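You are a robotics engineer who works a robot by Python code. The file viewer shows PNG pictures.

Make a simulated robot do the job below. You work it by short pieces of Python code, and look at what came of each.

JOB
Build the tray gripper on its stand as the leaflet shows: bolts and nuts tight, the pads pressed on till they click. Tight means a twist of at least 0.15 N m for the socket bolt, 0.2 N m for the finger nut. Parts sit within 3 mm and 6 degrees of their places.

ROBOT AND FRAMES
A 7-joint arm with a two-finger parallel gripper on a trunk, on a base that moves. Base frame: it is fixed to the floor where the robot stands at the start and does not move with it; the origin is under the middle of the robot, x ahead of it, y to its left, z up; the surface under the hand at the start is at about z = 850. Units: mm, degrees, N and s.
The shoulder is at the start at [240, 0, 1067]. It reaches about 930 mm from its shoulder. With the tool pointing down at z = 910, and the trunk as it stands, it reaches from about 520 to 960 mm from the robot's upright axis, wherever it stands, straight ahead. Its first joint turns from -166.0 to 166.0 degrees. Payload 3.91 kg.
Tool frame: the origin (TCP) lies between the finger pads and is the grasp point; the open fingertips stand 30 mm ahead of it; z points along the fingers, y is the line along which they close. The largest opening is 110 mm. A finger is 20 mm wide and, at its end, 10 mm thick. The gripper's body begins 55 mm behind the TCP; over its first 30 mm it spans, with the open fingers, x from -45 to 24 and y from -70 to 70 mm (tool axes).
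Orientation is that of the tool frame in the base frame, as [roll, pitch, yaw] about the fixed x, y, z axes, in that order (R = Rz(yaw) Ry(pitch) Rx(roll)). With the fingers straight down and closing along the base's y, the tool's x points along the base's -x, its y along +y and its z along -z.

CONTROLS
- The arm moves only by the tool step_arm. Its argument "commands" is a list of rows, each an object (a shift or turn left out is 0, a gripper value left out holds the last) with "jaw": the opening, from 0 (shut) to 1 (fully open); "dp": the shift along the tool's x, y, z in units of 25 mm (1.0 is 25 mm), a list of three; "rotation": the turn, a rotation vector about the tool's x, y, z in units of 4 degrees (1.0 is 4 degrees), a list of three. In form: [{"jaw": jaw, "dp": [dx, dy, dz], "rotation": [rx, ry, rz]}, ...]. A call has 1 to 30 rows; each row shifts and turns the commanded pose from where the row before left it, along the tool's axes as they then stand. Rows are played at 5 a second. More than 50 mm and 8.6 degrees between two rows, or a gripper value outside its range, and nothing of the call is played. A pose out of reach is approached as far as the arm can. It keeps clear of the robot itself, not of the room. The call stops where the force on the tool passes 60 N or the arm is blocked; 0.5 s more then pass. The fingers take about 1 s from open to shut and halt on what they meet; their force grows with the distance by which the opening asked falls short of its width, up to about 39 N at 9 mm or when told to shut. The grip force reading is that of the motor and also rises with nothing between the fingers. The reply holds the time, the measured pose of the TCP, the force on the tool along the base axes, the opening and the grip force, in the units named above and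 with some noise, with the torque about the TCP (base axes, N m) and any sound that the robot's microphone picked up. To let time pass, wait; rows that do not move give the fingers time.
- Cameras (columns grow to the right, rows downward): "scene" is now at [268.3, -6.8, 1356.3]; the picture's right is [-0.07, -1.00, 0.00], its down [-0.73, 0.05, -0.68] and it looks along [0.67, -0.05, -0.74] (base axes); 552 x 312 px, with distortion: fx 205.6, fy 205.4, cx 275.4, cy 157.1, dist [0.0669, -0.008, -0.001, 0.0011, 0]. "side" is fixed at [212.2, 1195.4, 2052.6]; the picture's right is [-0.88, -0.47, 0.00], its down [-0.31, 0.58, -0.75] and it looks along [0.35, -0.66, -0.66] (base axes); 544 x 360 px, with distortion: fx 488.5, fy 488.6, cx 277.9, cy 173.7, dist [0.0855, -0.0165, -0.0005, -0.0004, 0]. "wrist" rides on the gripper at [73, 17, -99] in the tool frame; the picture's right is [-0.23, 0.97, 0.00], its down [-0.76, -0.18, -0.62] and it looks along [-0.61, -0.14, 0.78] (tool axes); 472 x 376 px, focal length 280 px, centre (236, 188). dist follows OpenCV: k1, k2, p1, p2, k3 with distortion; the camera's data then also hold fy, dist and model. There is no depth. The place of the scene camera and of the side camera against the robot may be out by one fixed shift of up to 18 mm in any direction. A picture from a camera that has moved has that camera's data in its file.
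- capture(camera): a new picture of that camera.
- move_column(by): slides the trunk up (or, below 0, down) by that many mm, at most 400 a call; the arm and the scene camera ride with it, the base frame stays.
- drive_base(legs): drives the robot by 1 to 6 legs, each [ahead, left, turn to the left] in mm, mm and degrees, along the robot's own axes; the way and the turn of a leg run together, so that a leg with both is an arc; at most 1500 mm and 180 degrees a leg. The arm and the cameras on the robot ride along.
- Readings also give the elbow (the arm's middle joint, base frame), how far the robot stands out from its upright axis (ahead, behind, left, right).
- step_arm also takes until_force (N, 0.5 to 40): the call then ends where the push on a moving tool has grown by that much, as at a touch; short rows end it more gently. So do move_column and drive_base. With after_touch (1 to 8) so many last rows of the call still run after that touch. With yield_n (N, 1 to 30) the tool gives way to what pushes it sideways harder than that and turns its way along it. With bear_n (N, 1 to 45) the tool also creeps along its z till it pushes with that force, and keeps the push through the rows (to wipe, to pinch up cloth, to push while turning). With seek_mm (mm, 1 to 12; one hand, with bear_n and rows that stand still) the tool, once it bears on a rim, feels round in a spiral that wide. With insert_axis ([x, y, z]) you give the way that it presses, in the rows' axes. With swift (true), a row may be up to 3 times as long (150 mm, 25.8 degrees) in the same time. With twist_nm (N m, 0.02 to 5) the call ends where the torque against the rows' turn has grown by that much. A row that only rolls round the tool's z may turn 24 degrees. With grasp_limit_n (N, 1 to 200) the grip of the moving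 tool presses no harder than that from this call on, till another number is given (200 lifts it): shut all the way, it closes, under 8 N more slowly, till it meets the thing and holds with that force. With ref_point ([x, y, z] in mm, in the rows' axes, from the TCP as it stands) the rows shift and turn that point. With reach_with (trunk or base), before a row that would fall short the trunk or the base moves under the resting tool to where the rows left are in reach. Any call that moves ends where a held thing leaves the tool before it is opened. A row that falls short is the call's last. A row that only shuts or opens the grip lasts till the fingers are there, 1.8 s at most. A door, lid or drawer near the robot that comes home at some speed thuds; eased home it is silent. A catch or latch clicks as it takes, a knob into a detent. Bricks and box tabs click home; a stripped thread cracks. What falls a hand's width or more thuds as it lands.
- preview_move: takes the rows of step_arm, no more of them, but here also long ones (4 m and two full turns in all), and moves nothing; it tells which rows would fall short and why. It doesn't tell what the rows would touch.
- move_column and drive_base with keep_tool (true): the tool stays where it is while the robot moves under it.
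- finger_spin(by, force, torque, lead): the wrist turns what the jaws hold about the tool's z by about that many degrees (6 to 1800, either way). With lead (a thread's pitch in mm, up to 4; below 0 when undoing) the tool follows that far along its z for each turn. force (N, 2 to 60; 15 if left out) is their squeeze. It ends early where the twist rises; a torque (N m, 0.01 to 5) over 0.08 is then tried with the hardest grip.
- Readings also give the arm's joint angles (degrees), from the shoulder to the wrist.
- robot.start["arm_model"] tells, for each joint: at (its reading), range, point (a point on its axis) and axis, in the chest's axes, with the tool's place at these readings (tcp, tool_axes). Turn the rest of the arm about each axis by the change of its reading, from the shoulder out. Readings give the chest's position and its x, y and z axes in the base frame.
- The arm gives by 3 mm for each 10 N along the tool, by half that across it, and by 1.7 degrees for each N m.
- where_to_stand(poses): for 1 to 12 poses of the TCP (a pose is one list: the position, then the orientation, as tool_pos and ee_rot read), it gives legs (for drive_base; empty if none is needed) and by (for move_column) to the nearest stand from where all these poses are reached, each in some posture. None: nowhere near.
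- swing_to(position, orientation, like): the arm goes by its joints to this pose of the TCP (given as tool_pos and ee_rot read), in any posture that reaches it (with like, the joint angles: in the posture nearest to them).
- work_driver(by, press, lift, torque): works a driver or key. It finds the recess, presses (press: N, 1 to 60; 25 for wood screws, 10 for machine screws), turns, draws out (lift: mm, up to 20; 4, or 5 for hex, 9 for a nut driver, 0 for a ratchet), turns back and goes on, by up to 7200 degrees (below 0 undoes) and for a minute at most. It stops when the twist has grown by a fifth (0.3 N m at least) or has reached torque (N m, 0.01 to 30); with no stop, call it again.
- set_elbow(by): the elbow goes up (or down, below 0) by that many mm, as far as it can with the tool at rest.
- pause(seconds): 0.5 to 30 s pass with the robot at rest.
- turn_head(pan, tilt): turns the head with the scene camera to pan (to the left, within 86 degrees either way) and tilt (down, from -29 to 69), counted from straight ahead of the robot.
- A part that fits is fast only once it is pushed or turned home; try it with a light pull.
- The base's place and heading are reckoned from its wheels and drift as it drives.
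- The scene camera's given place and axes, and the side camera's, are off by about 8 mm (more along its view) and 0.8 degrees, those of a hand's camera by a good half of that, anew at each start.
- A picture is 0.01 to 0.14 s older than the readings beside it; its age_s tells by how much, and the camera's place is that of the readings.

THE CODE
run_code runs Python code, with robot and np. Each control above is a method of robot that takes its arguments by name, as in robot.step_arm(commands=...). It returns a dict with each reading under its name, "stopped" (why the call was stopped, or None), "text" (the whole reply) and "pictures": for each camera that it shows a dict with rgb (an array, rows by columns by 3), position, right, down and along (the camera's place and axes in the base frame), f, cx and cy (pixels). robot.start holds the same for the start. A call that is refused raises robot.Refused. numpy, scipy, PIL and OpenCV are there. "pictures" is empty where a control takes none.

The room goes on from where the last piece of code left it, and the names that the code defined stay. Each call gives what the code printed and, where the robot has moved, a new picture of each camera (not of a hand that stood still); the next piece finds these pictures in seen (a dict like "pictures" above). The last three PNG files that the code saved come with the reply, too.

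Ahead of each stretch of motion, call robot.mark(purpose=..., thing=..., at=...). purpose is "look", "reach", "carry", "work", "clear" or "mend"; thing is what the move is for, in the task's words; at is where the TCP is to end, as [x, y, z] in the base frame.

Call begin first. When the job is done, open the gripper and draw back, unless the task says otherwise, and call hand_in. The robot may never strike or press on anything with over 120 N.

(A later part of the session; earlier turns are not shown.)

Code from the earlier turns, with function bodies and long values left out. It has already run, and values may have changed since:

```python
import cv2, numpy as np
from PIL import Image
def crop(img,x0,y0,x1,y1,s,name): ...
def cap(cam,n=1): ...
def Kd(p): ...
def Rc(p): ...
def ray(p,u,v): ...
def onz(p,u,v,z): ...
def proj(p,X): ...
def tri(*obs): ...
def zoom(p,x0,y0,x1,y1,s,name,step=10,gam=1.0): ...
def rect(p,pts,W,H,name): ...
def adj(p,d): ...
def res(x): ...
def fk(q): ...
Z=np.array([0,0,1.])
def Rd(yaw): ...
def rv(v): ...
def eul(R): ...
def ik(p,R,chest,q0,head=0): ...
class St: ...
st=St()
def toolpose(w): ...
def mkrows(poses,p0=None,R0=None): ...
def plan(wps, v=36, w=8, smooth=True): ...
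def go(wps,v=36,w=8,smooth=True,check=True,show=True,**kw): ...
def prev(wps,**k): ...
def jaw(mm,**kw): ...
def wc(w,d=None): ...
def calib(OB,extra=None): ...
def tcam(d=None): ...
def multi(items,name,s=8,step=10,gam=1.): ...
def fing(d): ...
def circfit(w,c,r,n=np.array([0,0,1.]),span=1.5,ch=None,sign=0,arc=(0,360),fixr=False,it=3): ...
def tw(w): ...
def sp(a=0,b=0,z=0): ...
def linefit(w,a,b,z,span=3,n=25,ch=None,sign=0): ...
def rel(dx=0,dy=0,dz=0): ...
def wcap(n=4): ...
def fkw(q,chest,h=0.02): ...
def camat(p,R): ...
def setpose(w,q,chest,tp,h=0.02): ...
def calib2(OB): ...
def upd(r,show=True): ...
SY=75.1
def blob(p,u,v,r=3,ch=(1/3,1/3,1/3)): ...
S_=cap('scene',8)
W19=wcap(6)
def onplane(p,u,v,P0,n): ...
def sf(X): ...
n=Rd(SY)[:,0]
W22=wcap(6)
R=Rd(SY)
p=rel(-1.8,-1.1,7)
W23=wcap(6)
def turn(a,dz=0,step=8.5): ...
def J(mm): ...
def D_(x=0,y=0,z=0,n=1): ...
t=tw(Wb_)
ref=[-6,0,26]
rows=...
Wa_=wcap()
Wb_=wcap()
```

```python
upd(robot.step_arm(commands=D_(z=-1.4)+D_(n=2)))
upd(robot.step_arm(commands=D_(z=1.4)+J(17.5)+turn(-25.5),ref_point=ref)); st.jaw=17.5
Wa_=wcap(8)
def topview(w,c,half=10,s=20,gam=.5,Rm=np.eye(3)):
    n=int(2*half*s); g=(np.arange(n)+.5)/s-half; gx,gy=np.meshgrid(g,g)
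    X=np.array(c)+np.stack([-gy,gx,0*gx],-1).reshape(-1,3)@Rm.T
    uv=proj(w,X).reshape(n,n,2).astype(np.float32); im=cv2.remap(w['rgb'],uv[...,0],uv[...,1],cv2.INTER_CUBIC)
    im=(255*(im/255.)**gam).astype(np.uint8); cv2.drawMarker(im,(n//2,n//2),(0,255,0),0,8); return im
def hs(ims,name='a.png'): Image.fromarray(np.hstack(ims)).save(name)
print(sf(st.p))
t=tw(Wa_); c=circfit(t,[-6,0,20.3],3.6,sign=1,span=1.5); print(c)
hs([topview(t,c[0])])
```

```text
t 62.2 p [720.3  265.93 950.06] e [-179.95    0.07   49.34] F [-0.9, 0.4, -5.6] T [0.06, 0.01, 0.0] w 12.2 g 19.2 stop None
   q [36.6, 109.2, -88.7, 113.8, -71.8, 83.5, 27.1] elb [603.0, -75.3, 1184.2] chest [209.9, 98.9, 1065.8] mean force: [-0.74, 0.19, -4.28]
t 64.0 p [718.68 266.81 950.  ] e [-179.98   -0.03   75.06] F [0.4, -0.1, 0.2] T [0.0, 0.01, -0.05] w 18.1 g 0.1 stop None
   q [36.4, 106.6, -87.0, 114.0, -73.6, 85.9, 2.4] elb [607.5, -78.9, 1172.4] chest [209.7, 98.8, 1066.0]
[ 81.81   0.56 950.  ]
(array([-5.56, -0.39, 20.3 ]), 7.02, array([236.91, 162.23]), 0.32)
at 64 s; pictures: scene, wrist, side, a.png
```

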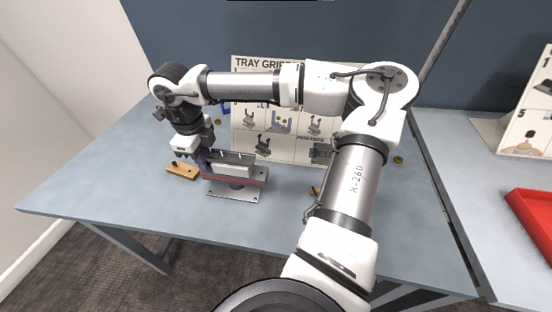

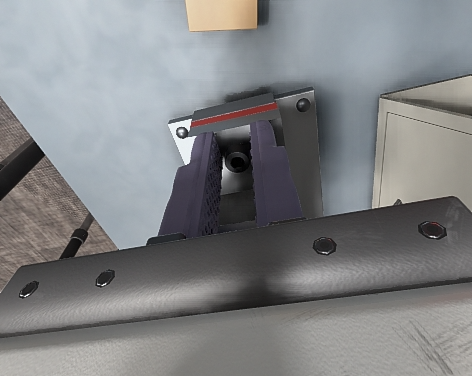

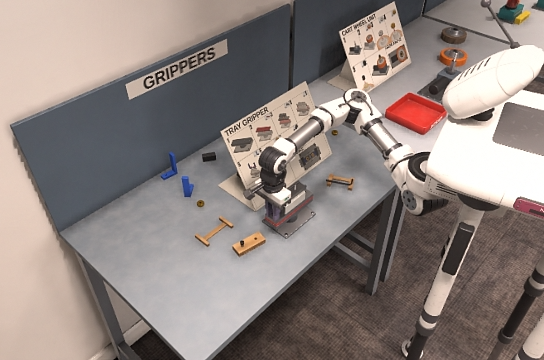

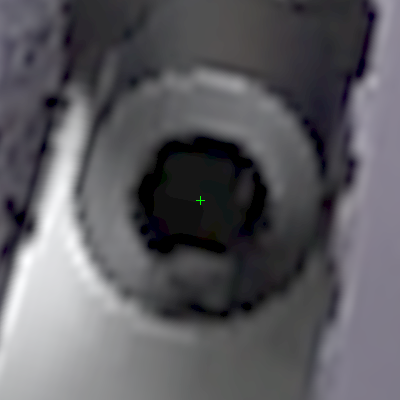

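```python
def headview(w,x,y,z):
    t=tw(w); c=circfit(t,[x,y,z],3.6,sign=1,span=1.5); print('head',c[0],c[1]); return topview(t,c[0])
ims=[headview(Wa_,-5.6,-.4,20.3)]
upd(robot.step_arm(commands=D_(2,-1,0)+D_(0,-2.7,0)+D_(-10.5,0,0.3,n=3)))
Wb_=wcap(8); ims.append(headview(Wb_,3,2.2,20.3))
upd(robot.step_arm(commands=D_(0,7.3,0,n=2)+D_(10.5,0,0.3,n=3)))
Wc_=wcap(8); ims.append(headview(Wc_,-7.5,-2.8,20.3))
hs(ims)
```

```text
head [-5.55 -0.38 20.3 ] 7.0
t 65.5 p [713.55 259.91 949.49] e [179.93  -0.07  74.86] F [1.8, 1.6, 1.2] T [0.08, -0.04, -0.02] w 18.0 g 0.3 stop None
   q [37.8, 106.7, -86.7, 115.5, -73.6, 85.7, 2.7] elb [601.1, -82.0, 1170.3] chest [209.8, 98.9, 1066.0]
head [ 2.07  2.46 20.3 ] 6.67
t 66.7 p [721.66 268.19 949.95] e [-179.84    0.16   74.88] F [-3.6, -1.3, 0.2] T [-0.03, 0.07, -0.06] w 18.3 g 1.3 stop None
   q [35.9, 106.6, -87.3, 113.2, -73.5, 86.1, 2.2] elb [608.2, -72.0, 1168.7] chest [209.5, 98.9, 1066.0]
head [-7.   -3.04 20.3 ] 7.1
at 67 s; pictures: scene, wrist, side, a.png
```

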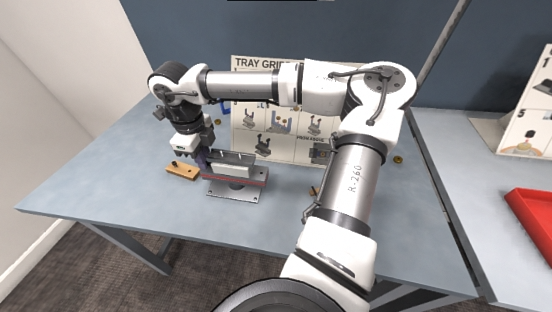

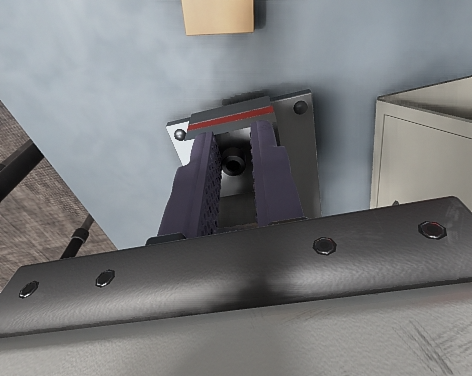

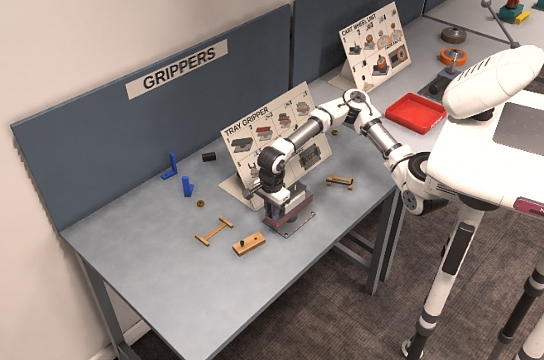

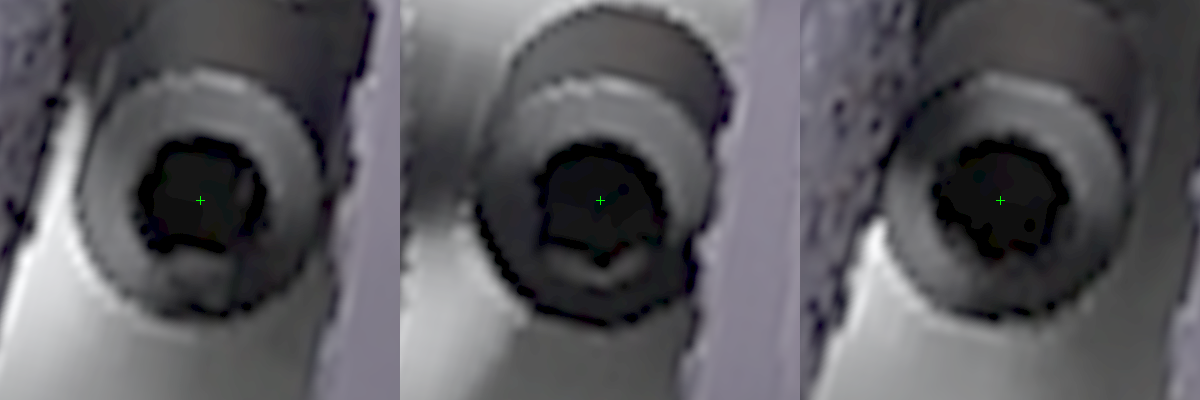

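```python
def roll(n,dz=0.15,L=11,s=8.6):
    rows=[]
    for i in range(n): rows+=D_(0,-s,0,n=2)+D_(-L,0,dz,n=2)+D_(0,s,0,n=2)+D_(L,0,dz,n=2)
    return rows
rows=roll(3); rows[0]['dp'][1]+=0.55/25; rows[0]['dp'][0]+=0.2/25
upd(robot.step_arm(commands=rows))
Wd_=wcap(8); ims.append(headview(Wd_,-7,-2.8,21)); hs(ims[-2:]); print(np.array(st.r['contact_force'])@st.R, sf(st.p))
multi([(Wc_,200,110,270,190),(Wd_,200,110,270,190)],'b.png',s=10,gam=.55)
```

```text
t 72.0 p [720.41 266.31 950.04] e [-179.87    0.66   74.59] F [-5.6, -5.3, 5.6] T [-0.12, 0.03, -0.1] w 18.3 g 1.6 stop None
   q [35.8, 106.8, -87.6, 113.1, -73.4, 86.3, 2.4] elb [609.0, -73.8, 1173.8] chest [207.9, 98.3, 1066.4]
head [-7.49 -2.43 21.  ] 9.09
[-6.66 -4.   -5.51] [ 81.77   2.36 950.04]
at 72 s; pictures: scene, wrist, side, a.png, b.png
```

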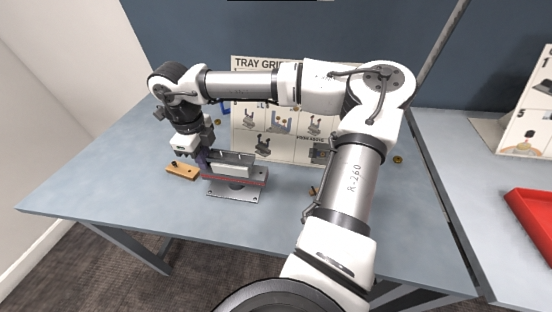

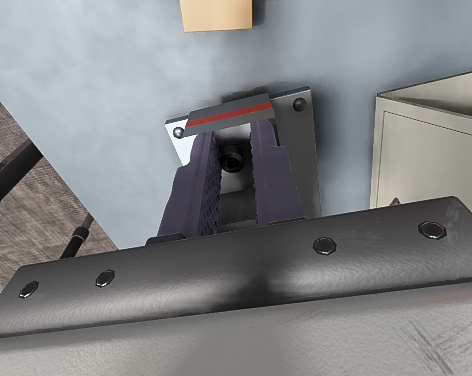

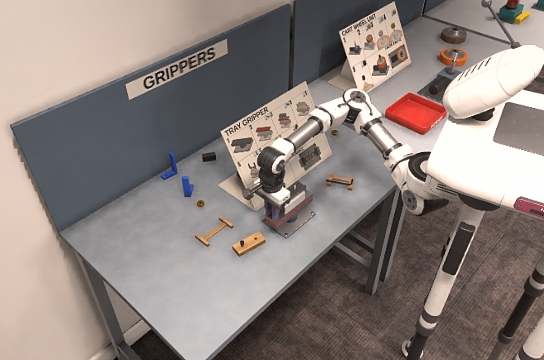

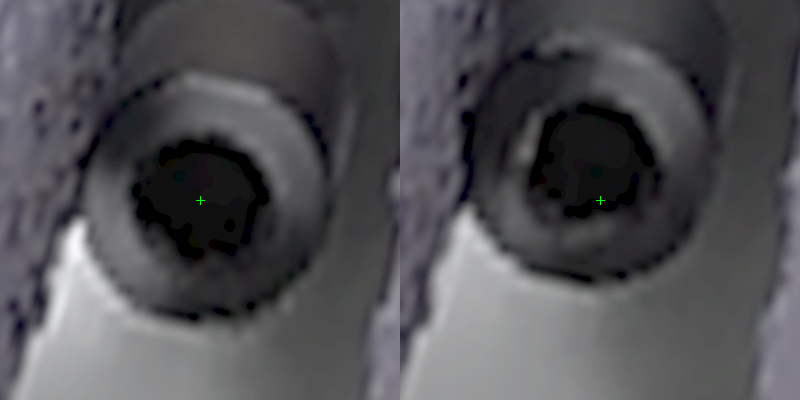

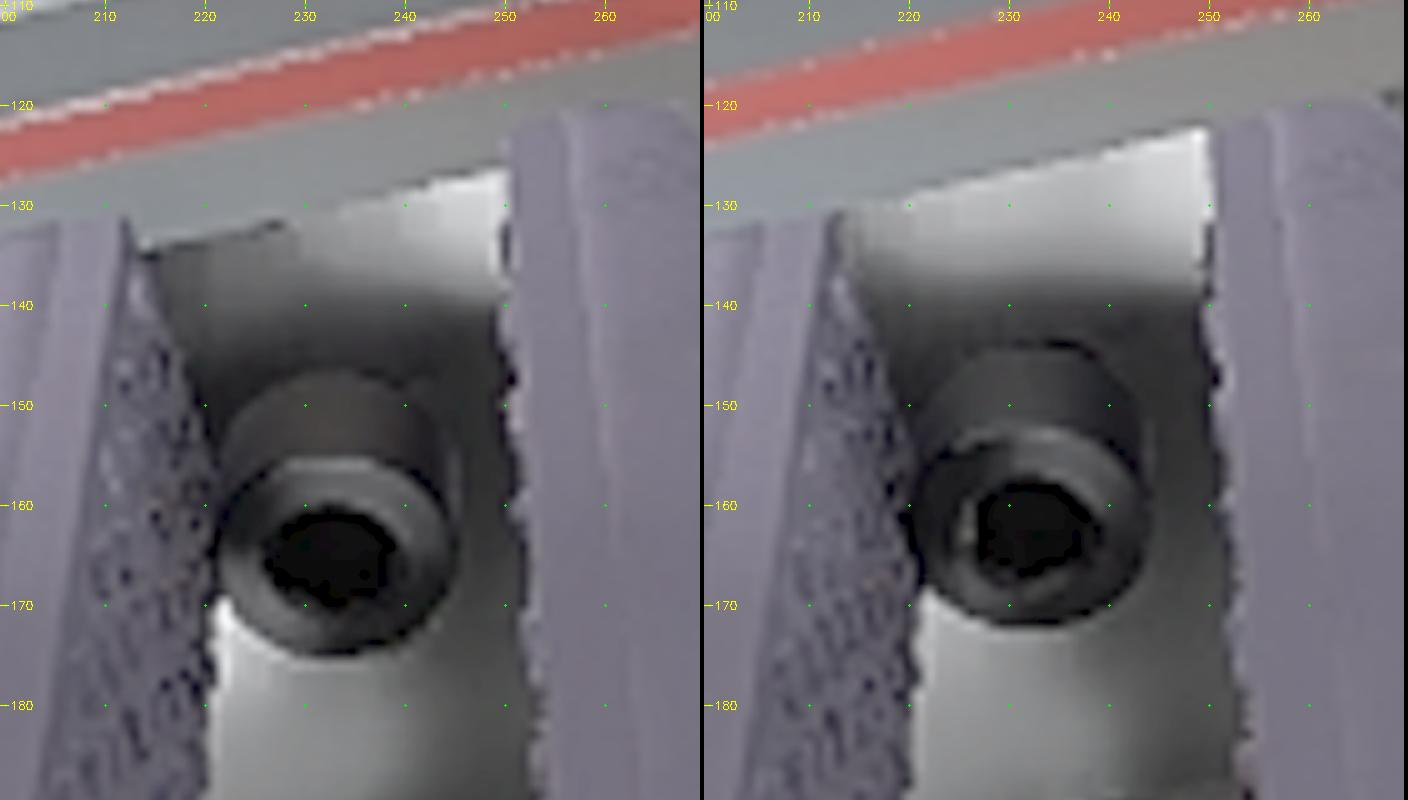

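```python
def edge_a(w,a,b,z):
    l=linefit(w,a,b,z,span=2.5); return sf(l[0])[0]
for zf in (917.5,919,920.5):
    w=wc(W22); c=circfit(w,onz(w,236.3,124.2,zf),4.2,arc=(-30,190),sign=1); d=edge_a(w,(205,109.3),(240,102.7),zf)-sf(c[0])[0]
    w=wc(W19); c=circfit(w,onz(w,242.4,132.4,zf),4.2); d2=edge_a(w,(215,120),(265,109.3),zf)-sf(c[0])[0]
    out=[]
    for W_,uv,e in [(W23,(236.6,160.3),((222,127.5),(242,123))),(Wa_,(236.9,162.2),None),(Wb_,None,None),(Wc_,(233,165.1),((230,131.3),(248,126.8))),(Wd_,(232,162),((222,128.7),(248,122.4)))]:
        if e is None: continue
        w=wc(W_); a=edge_a(w,*e,zf)-(d+d2)/2; out.append((round(a,2),round(onplane(w,*uv,sp(a),n)[2]-zf,2)))
    print(zf,round(d,2),round(d2,2),out)
zoom(Wd_,160,85,290,200,9,'a.png',gam=.7)
```

```text
917.5 14.15 14.02 [(np.float64(76.06), np.float64(12.19)), (np.float64(76.18), np.float64(10.83)), (np.float64(75.96), np.float64(11.14))]
919 14.02 13.91 [(np.float64(76.86), np.float64(11.98)), (np.float64(77.01), np.float64(10.62)), (np.float64(76.79), np.float64(10.95))]
920.5 13.9 13.81 [(np.float64(77.67), np.float64(11.78)), (np.float64(77.85), np.float64(10.44)), (np.float64(77.62), np.float64(10.75))]
at 72 s; pictures: a.png
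```

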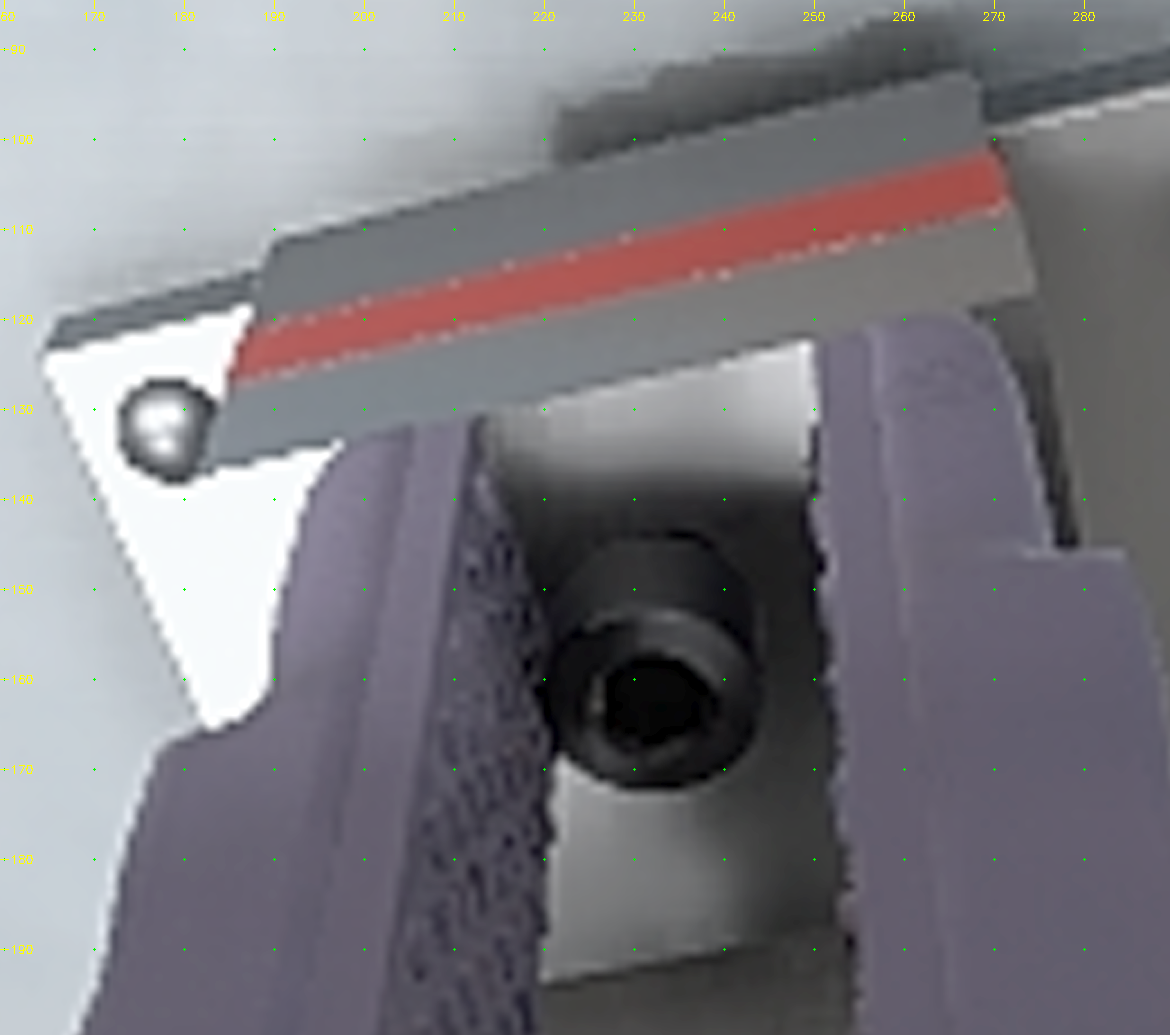

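```python
ZF=919.5
def FT_(): return (np.array(st.r['contact_force'])@st.R).round(1)
upd(robot.step_arm(commands=D_(0,-4.3,-3)+D_(0,-4.3,0)+D_(-11,0,0,n=3))); print(FT_(),sf(st.p))
Wb_=wcap(8)
upd(robot.step_arm(commands=D_(0,8.6,0,n=2)+D_(11,0,0,n=3))); print(FT_(),sf(st.p))
We_=wcap(8)
multi([(Wb_,200,100,270,190),(We_,200,100,270,190)],'b.png',s=10,gam=.55)
```

```text
t 73.4 p [713.31 260.56 951.44] e [179.8    0.06  74.78] F [5.4, 1.0, 0.2] T [-0.02, -0.11, 0.0] w 18.4 g 2.0 stop None
   q [37.8, 107.0, -86.6, 115.5, -73.4, 85.8, 2.8] elb [598.4, -82.9, 1173.1] chest [209.7, 100.3, 1065.9]
[ 2.4  4.9 -0.2] [ 74.38  -3.02 951.44]
t 74.8 p [721.29 269.54 950.67] e [-179.61    0.32   74.86] F [-2.5, -0.1, 0.3] T [-0.02, 0.07, 0.02] w 18.1 g 1.8 stop None
   q [35.8, 106.8, -87.3, 113.0, -73.1, 86.2, 2.1] elb [607.9, -71.8, 1174.1] chest [209.3, 100.3, 1065.9]
[-0.8 -2.4 -0.3] [ 85.11   2.38 950.67]
at 75 s; pictures: scene, wrist, side, b.png
```

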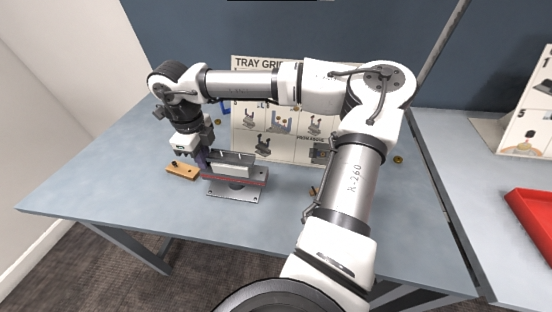

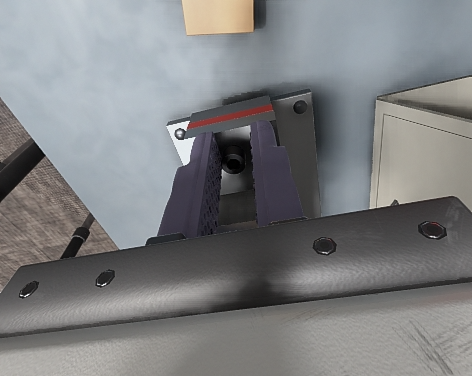

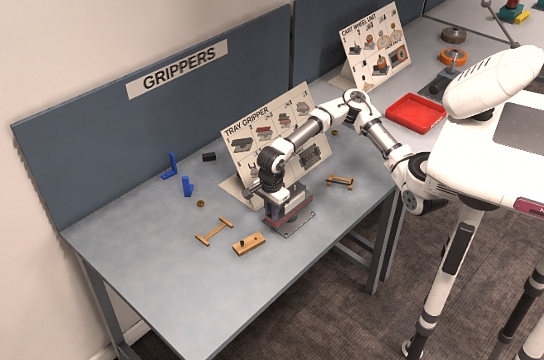

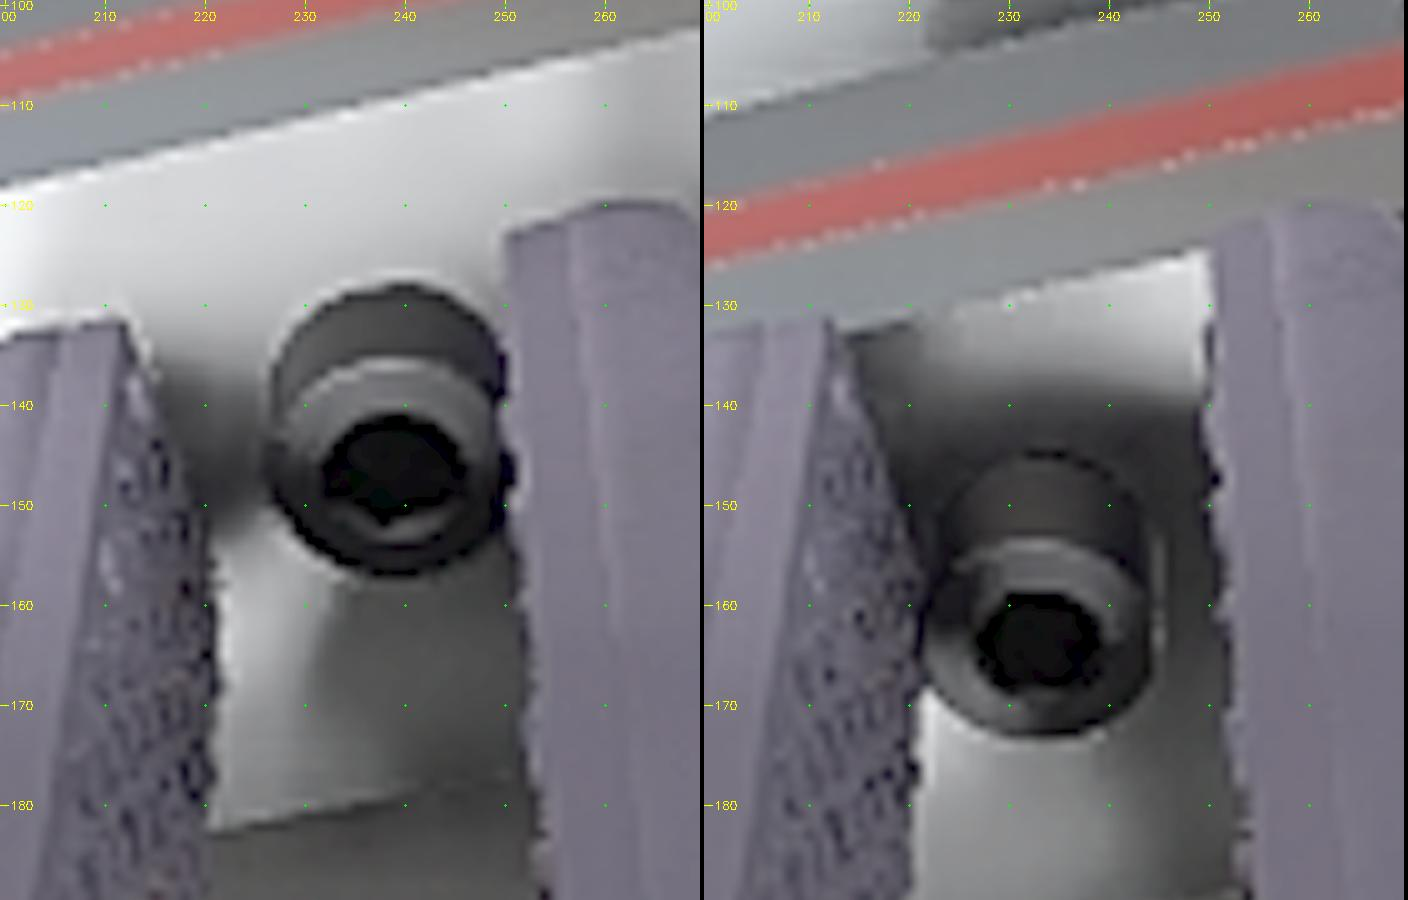

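```python
def tv(w,u,v,z=21,g=.45): 
    t=tw(w); return topview(t,onz(t,u,v,z),half=7.5,s=20,gam=g)
hs([tv(Wa_,236.9,162.2),tv(Wc_,233,165.1),tv(Wd_,232,162),tv(Wb_,238.9,146.6),tv(We_,232.9,163.4)])
def headh(W_,uv,e,zf=ZF,sg=1):
    w=wc(W_); a=edge_a(w,*e,zf)-14*sg; return round(a,2),round(onplane(w,*uv,sp(a),Rd(SY)[:,0])[2]-zf,2)
print(headh(Wb_,(238.9,146.4),((210,116.5),(260,104.7))),headh(We_,(232.9,163.3),((228,130),(248,124.8))))
```

```text
(np.float64(77.23), np.float64(11.14)) (np.float64(79.06), np.float64(10.58))
at 75 s; pictures: a.png
```

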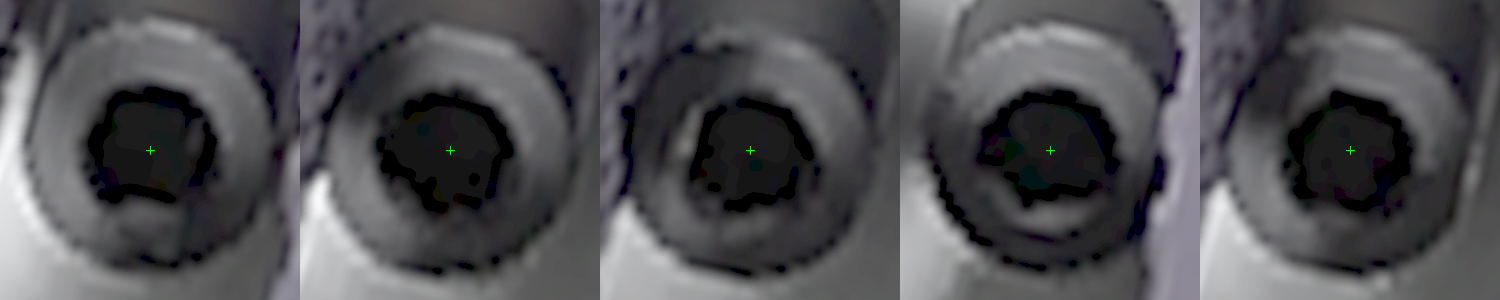

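```python
t=tw(We_); h=onz(t,232.9,163.3,950.7-ZF-10.7); print(h)
ref=[-6.5,0,26]
upd(robot.step_arm(commands=D_(h[0]+6.5-0.2,-3.5,-0.6)+turn(-29,step=15),ref_point=ref,swift=True,grasp_limit_n=200)); print(FT_(),sf(rel(-6.5,0,26)))
Wa_=wcap()
upd(robot.step_arm(commands=J(0)),False); print(FT_(),st.r['ft_torque'])
upd(robot.step_arm(commands=turn(58,0.2,step=15),ref_point=ref,swift=True,twist_nm=0.3)); print(FT_(),sf(rel(-6.5,0,26)))
upd(robot.step_arm(commands=J(17)),False); print(FT_(),st.r['ft_torque'])
Wb_=wcap()
multi([(Wa_,200,110,270,190),(Wb_,200,110,270,190)],'b.png',s=10,gam=.55)
```

```text
[-5.86 -2.57 20.5 ]
t 76.0 p [716.28 270.08 951.45] e [-179.95    0.26  103.94] F [-0.5, 0.2, 0.0] T [0.01, 0.01, 0.01] w 17.7 g 0.1 stop None
   q [35.9, 104.3, -85.3, 114.2, -75.1, 88.6, -25.2] elb [610.7, -76.7, 1158.1] chest [209.5, 100.3, 1065.9]
[ 0.3 -0.4 -0. ] [ 78.54   0.57 925.48]
[-0.3 -1.3  0.6] [-0.03, 0.04, 0.0]
t 77.9 p [722.27 267.79 951.27] e [-179.91    0.52   45.84] F [-2.6, -2.4, 0.1] T [-0.02, 0.04, 0.01] w 11.8 g 39.4 stop None
   q [36.0, 109.5, -89.0, 112.9, -71.3, 83.8, 30.2] elb [602.2, -70.4, 1187.6] chest [209.3, 100.1, 1066.0]
[-3.5 -0.2 -0.1] [ 77.82   0.45 925.33]
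[ 0.8 -0.1 -0.3] [-0.01, 0.0, -0.03]
at 79 s; pictures: scene, wrist, side, b.png
```

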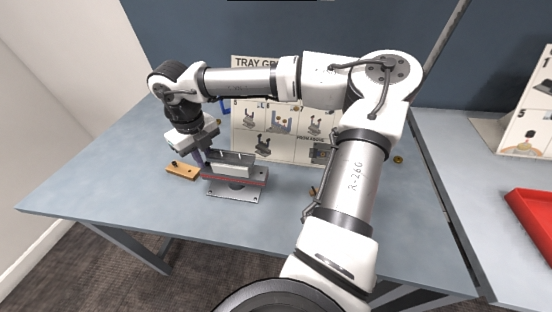

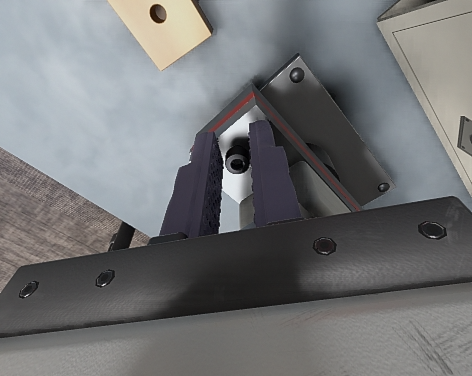

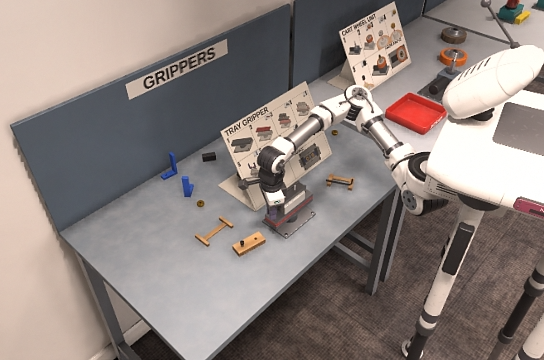

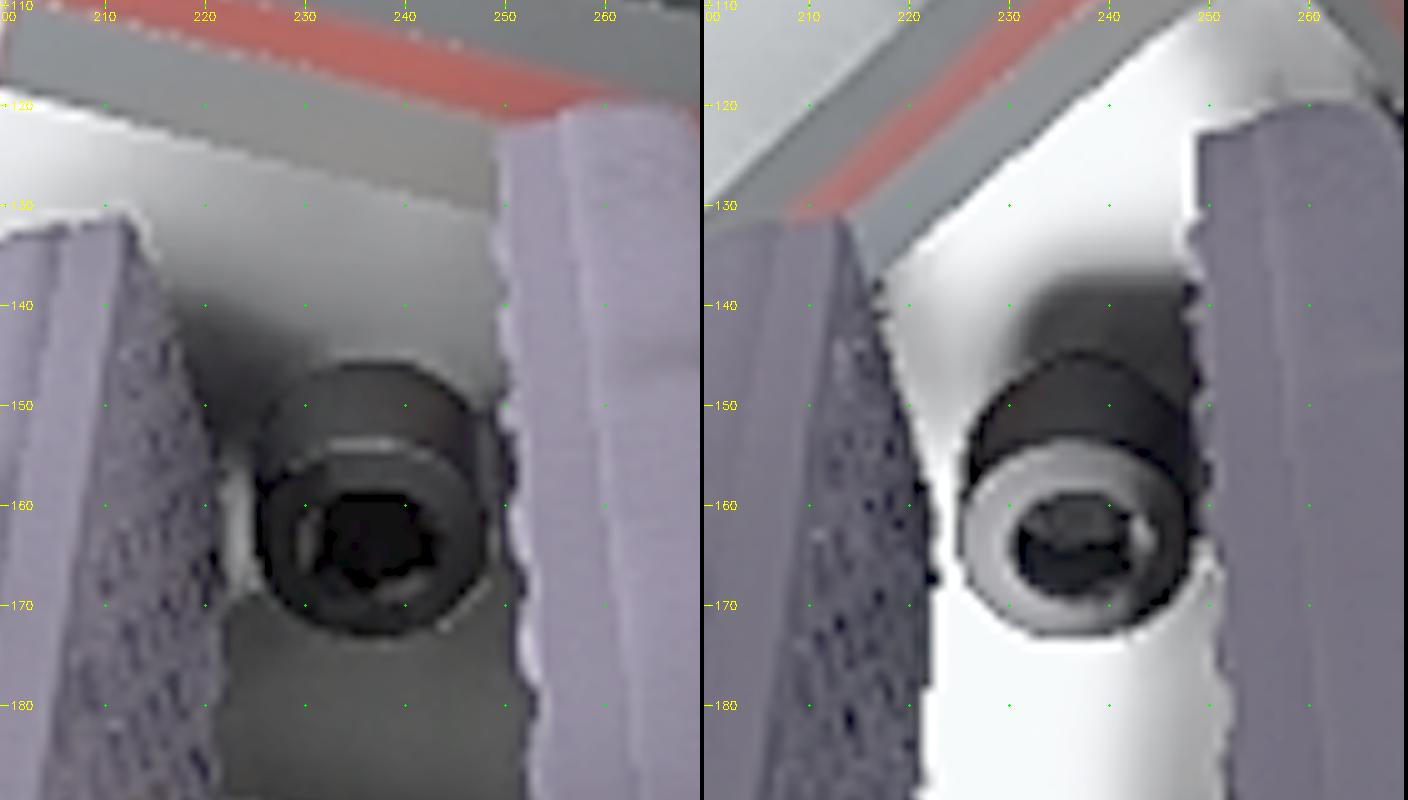

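```python
def stroke(a=60,dz=0.2,op=17,tq=0.3,back=None,shift=(0,0,0),step=15):
    b=turn(-(back or a),-dz,step=20)
    b[-1]['dp']=list(np.array(b[-1]['dp'])+np.array(shift)/25)
    r0=robot.step_arm(commands=b+D_()+J(0),ref_point=ref,swift=True)
    r=robot.step_arm(commands=turn(a,dz,step=step),ref_point=ref,swift=True,twist_nm=tq); upd(r,False)
    F=np.array(r['contact_force']); T=np.array(r['ft_torque'])-np.cross(st.R@np.array(ref)/1000,F)
    snd=[l for l in r['text'].split('\n') if 'sound' in l.lower() or 'heard' in l.lower()]
    print(r['t'],'yaw',eul(st.R)[2].round(1),'z',st.p[2].round(1),'F',FT_(),'Tz',T[2].round(3),'w',r['width'],r0['stopped'],r['stopped'],snd)
    done=bool(r['stopped']) or T[2]>0.14 or np.linalg.norm(F)>14
    if not done: upd(robot.step_arm(commands=J(op)),False); st.jaw=op
    return done
for i in range(8):
    if stroke(back=59 if i==0 else 60): break
Wb_=wcap(6); multi([(Wb_,200,110,270,190)],'b.png',s=10,gam=.55)
```

```text
81.5 yaw 45.1 z 950.7 F [-3.4 -0.9 -0.5] Tz -0.024 w 11.6 None None []
84.9 yaw 44.8 z 951.4 F [-0.1  0.8 -3.9] Tz 0.025 w 11.9 None None []
88.8 yaw 44.7 z 951.4 F [-2.1 -1.   0.6] Tz 0.007 w 11.6 None None []
92.0 yaw 44.8 z 951.3 F [-1.6 -1.6 -0.2] Tz 0.01 w 11.7 None None []
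95.7 yaw 44.7 z 950.9 F [-2.3 -1.3 -2.2] Tz 0.008 w 11.6 None None []
99.6 yaw 45.0 z 950.2 F [ 1.   0.1 -0.2] Tz -0.011 w 11.6 None None []
103.7 yaw 44.8 z 951.2 F [-1.8 -0.7  0.7] Tz -0.065 w 11.6 None None []
107.6 yaw 44.6 z 951.3 F [-0.1  1.6 -0.3] Tz -0.02 w 11.7 None None []
at 108 s; pictures: scene, wrist, side, b.png
```

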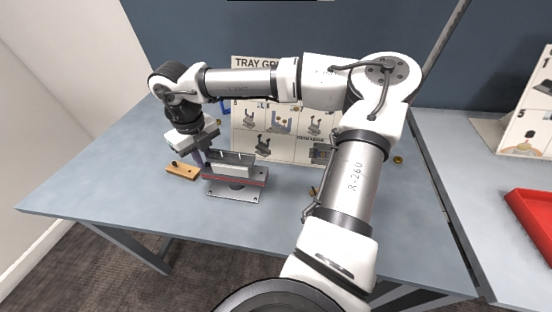

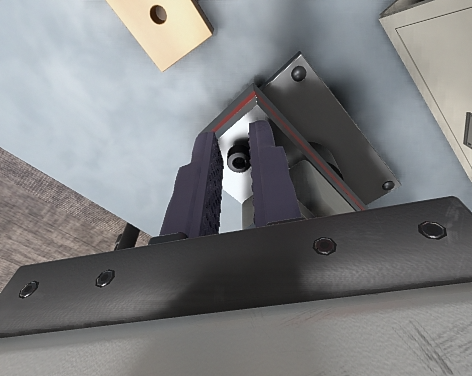

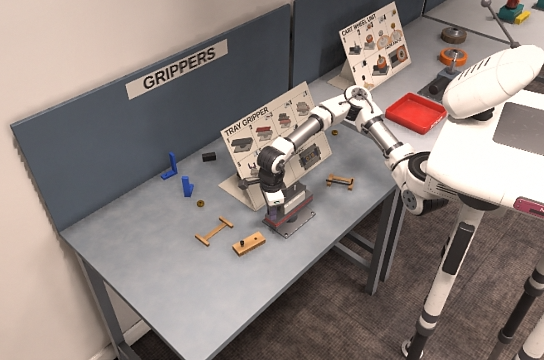

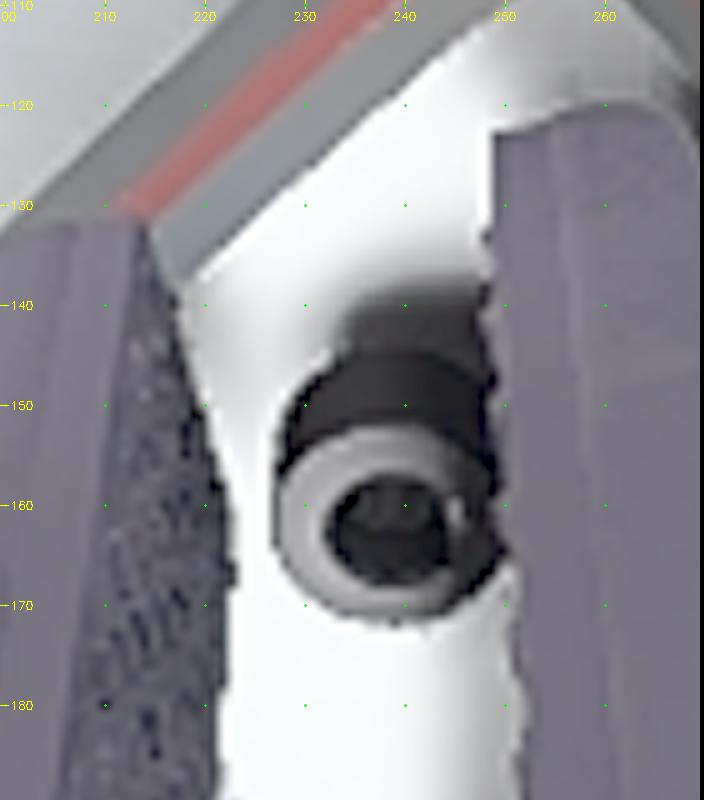

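```python
print(headh(Wb_,(238.5,161.7),((222,133.7),(244,114.8))))
for i in range(7):
    if stroke(shift=(0,0.4,0) if i==0 else (0,0,0)): break
Wb_=wcap(6); multi([(Wb_,200,110,270,190)],'b.png',s=10,gam=.55)
```

```text
(np.float64(77.09), np.float64(9.02))
111.1 yaw 44.8 z 951.2 F [-3.  -0.7 -0.5] Tz 0.014 w 11.7 None None []
114.6 yaw 44.9 z 950.7 F [-2.7 -0.6 -0.9] Tz 0.074 w 11.6 None None []
118.3 yaw 45.1 z 951.0 F [-3.7 -1.6  0.1] Tz 0.011 w 11.6 None None []
122.0 yaw 44.6 z 951.0 F [-0.3  1.1 -0.7] Tz 0.003 w 11.4 None None []
125.6 yaw 45.0 z 951.2 F [-1.8 -1.8 -0.9] Tz 0.002 w 11.7 None None []
129.2 yaw 45.0 z 950.5 F [-2.8 -2.   0.3] Tz -0.026 w 11.8 None None []
133.3 yaw 44.9 z 950.6 F [-4.   0.6 -3. ] Tz 0.006 w 11.5 None None []
at 135 s; pictures: scene, wrist, side, b.png
```

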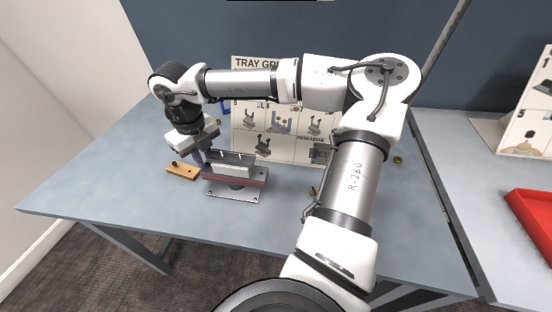

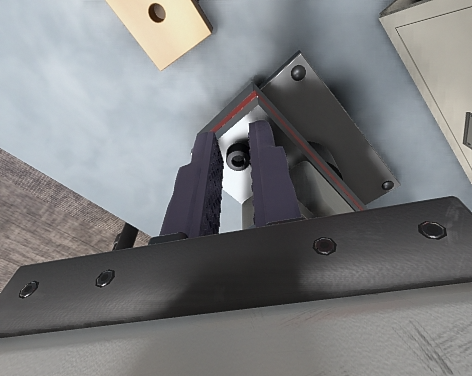

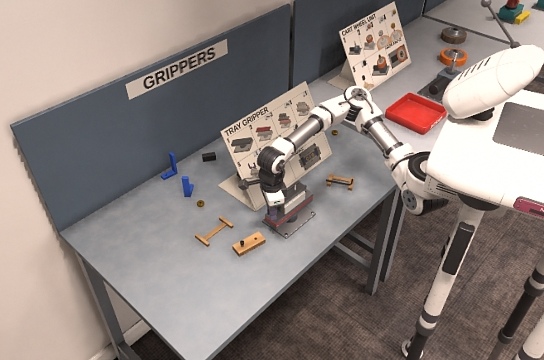

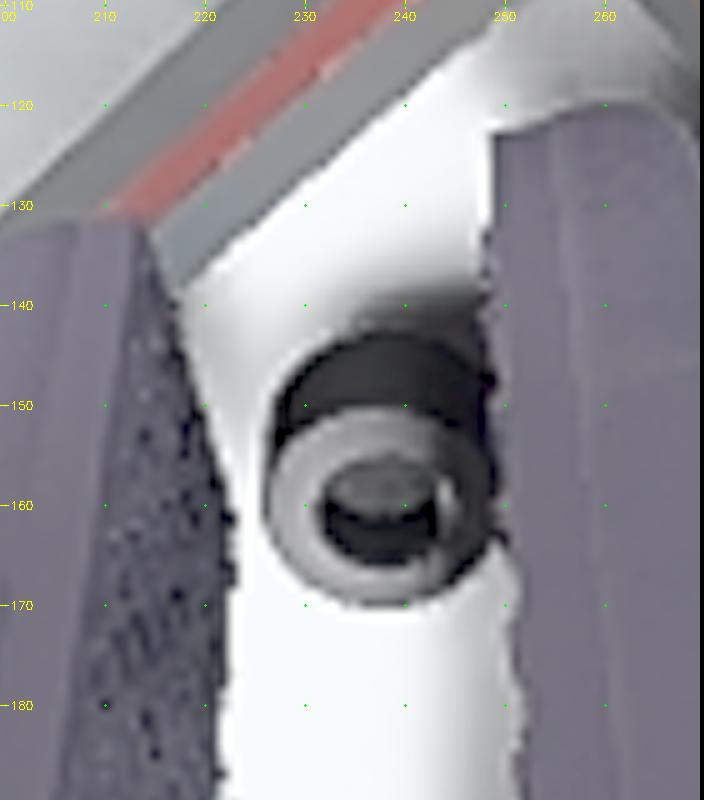

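```python
print(headh(Wb_,(237.6,160.2),((222,134.5),(244,115.3))))
for i in range(5):
    if stroke(): break
Wb_=wcap(6); multi([(Wb_,200,110,270,190)],'b.png',s=10,gam=.55); print(st.r['text'])
```

```text
(np.float64(76.58), np.float64(5.84))
137.3 yaw 45.3 z 950.4 F [-1.3 -1.3 -3.1] Tz 0.058 w 11.6 None None []
140.9 yaw 44.9 z 950.5 F [7.4 0.6 0.3] Tz 0.066 w 11.3 None None []
145.3 yaw 44.8 z 950.2 F [ 7.4  0.2 -3.1] Tz 0.029 w 11.3 None None []
149.9 yaw 44.7 z 950.3 F [ 5.6 -1.7 -2.4] Tz 0.021 w 11.5 None None []
153.8 yaw 45.1 z 950.2 F [ 7.7  0.1 -2.1] Tz 0.079 w 11.3 None None []
t: 155.4
tool_pos: [723.7, 269.9, 951.2]
ee_rot: [179.9, -0.2, 45.0]
contact_force: [0.4, -0.3, -0.1]
mean force: [-0.22, 0.05, 0.39]
ft_torque: [-0.02, 0.02, -0.01]
width: 17.0
grip_force: 0.0
joint angles: [35.8, 109.6, -89.3, 112.8, -71.8, 82.9, 31.2]
elbow: [603.7, -68.0, 1186.1]
joints allow a turn about the tool's z of: [140.0, -200.0]
trunk travel left (down, up): [-581.0, 101.0]
robot x, y, heading: [67.2, 97.6, 0.1]
stands out: [745.0, 340.0, 340.0, 340.0]
chest position: [210.0, 98.1, 1065.9]
chest axes: [[1.0, -0.0003, 0.0], [0.0003, 1.0, 0.0], [0.0, 0.0, 1.0]]
head pan, tilt: [-3.9, 47.4]
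at 155 s; pictures: scene, wrist, side, b.png
```

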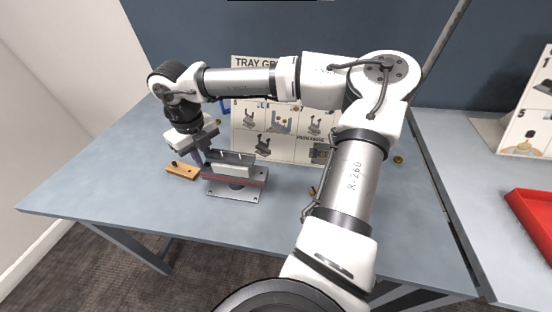

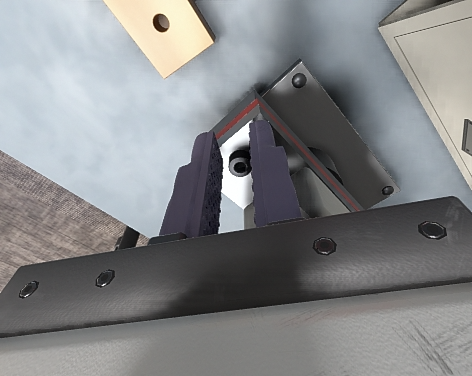

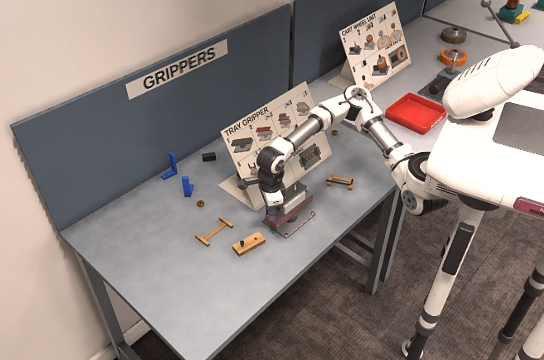

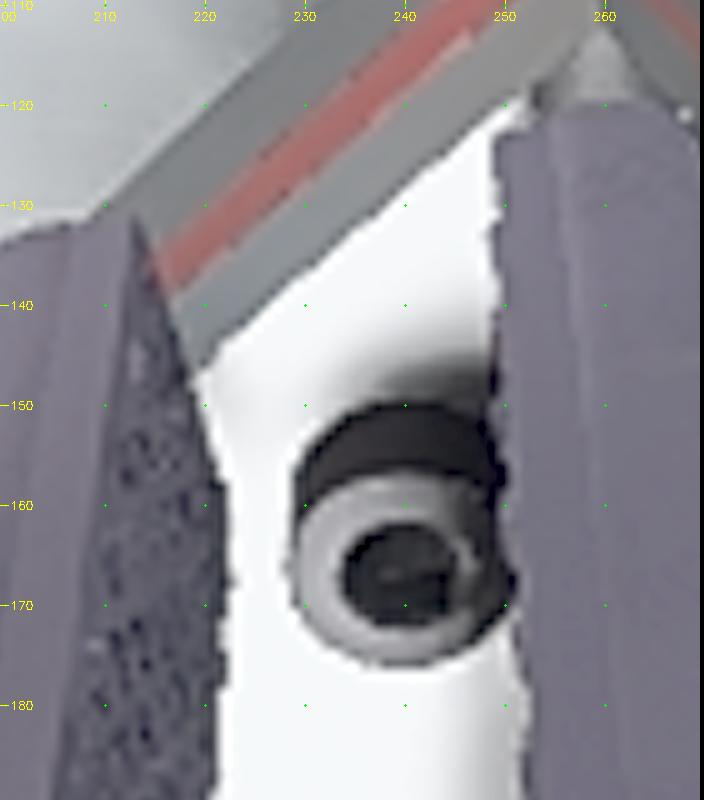

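```python
Wp4=Wb_
zoom(Wp4,195,50,325,215,7,'a.png',gam=.7)
S=cap('scene',8);D=cap('side',8); multi([(S_,190,145,275,205),(S,190,145,275,205)],'b.png',s=8)
multi([(D_,255,175,325,240),(D,255,175,325,240)],'c.png',s=10)
print(blob(S,260.7,172.4), blob(S_,260.7,172.4))
```

```text
Traceback (most recent call last):
  File "code51", line 5, in <module>
    multi([(D_,255,175,325,240),(D,255,175,325,240)],'c.png',s=10)
    ~~~~~^^^^^^^^^^^^^^^^^^^^^^^^^^^^^^^^^^^^^^^^^^^^^^^^^^^^^^^^^
  File "code13", line 11, in multi
    zoom(p,x0,y0,x1,y1,s,'/tmp/_t.jpg',step,gam); ims.append(np.array(Image.open('/tmp/_t.jpg')))
    ~~~~^^^^^^^^^^^^^^^^^^^^^^^^^^^^^^^^^^^^^^^^
  File "code2", line 27, in zoom
    im=cv2.warpAffine(img,M,(int((x1-x0)*s),int((y1-y0)*s)),flags=cv2.INTER_CUBIC)
cv2.error: OpenCV(4.12.0) :-1: error: (-5:Bad argument) in function 'warpAffine'
> Overload resolution failed:
>  - src is not a numpy array, neither a scalar
>  - Expected Ptr<cv::UMat> for argument 'src'
at 155 s; pictures: a.png, b.png
```

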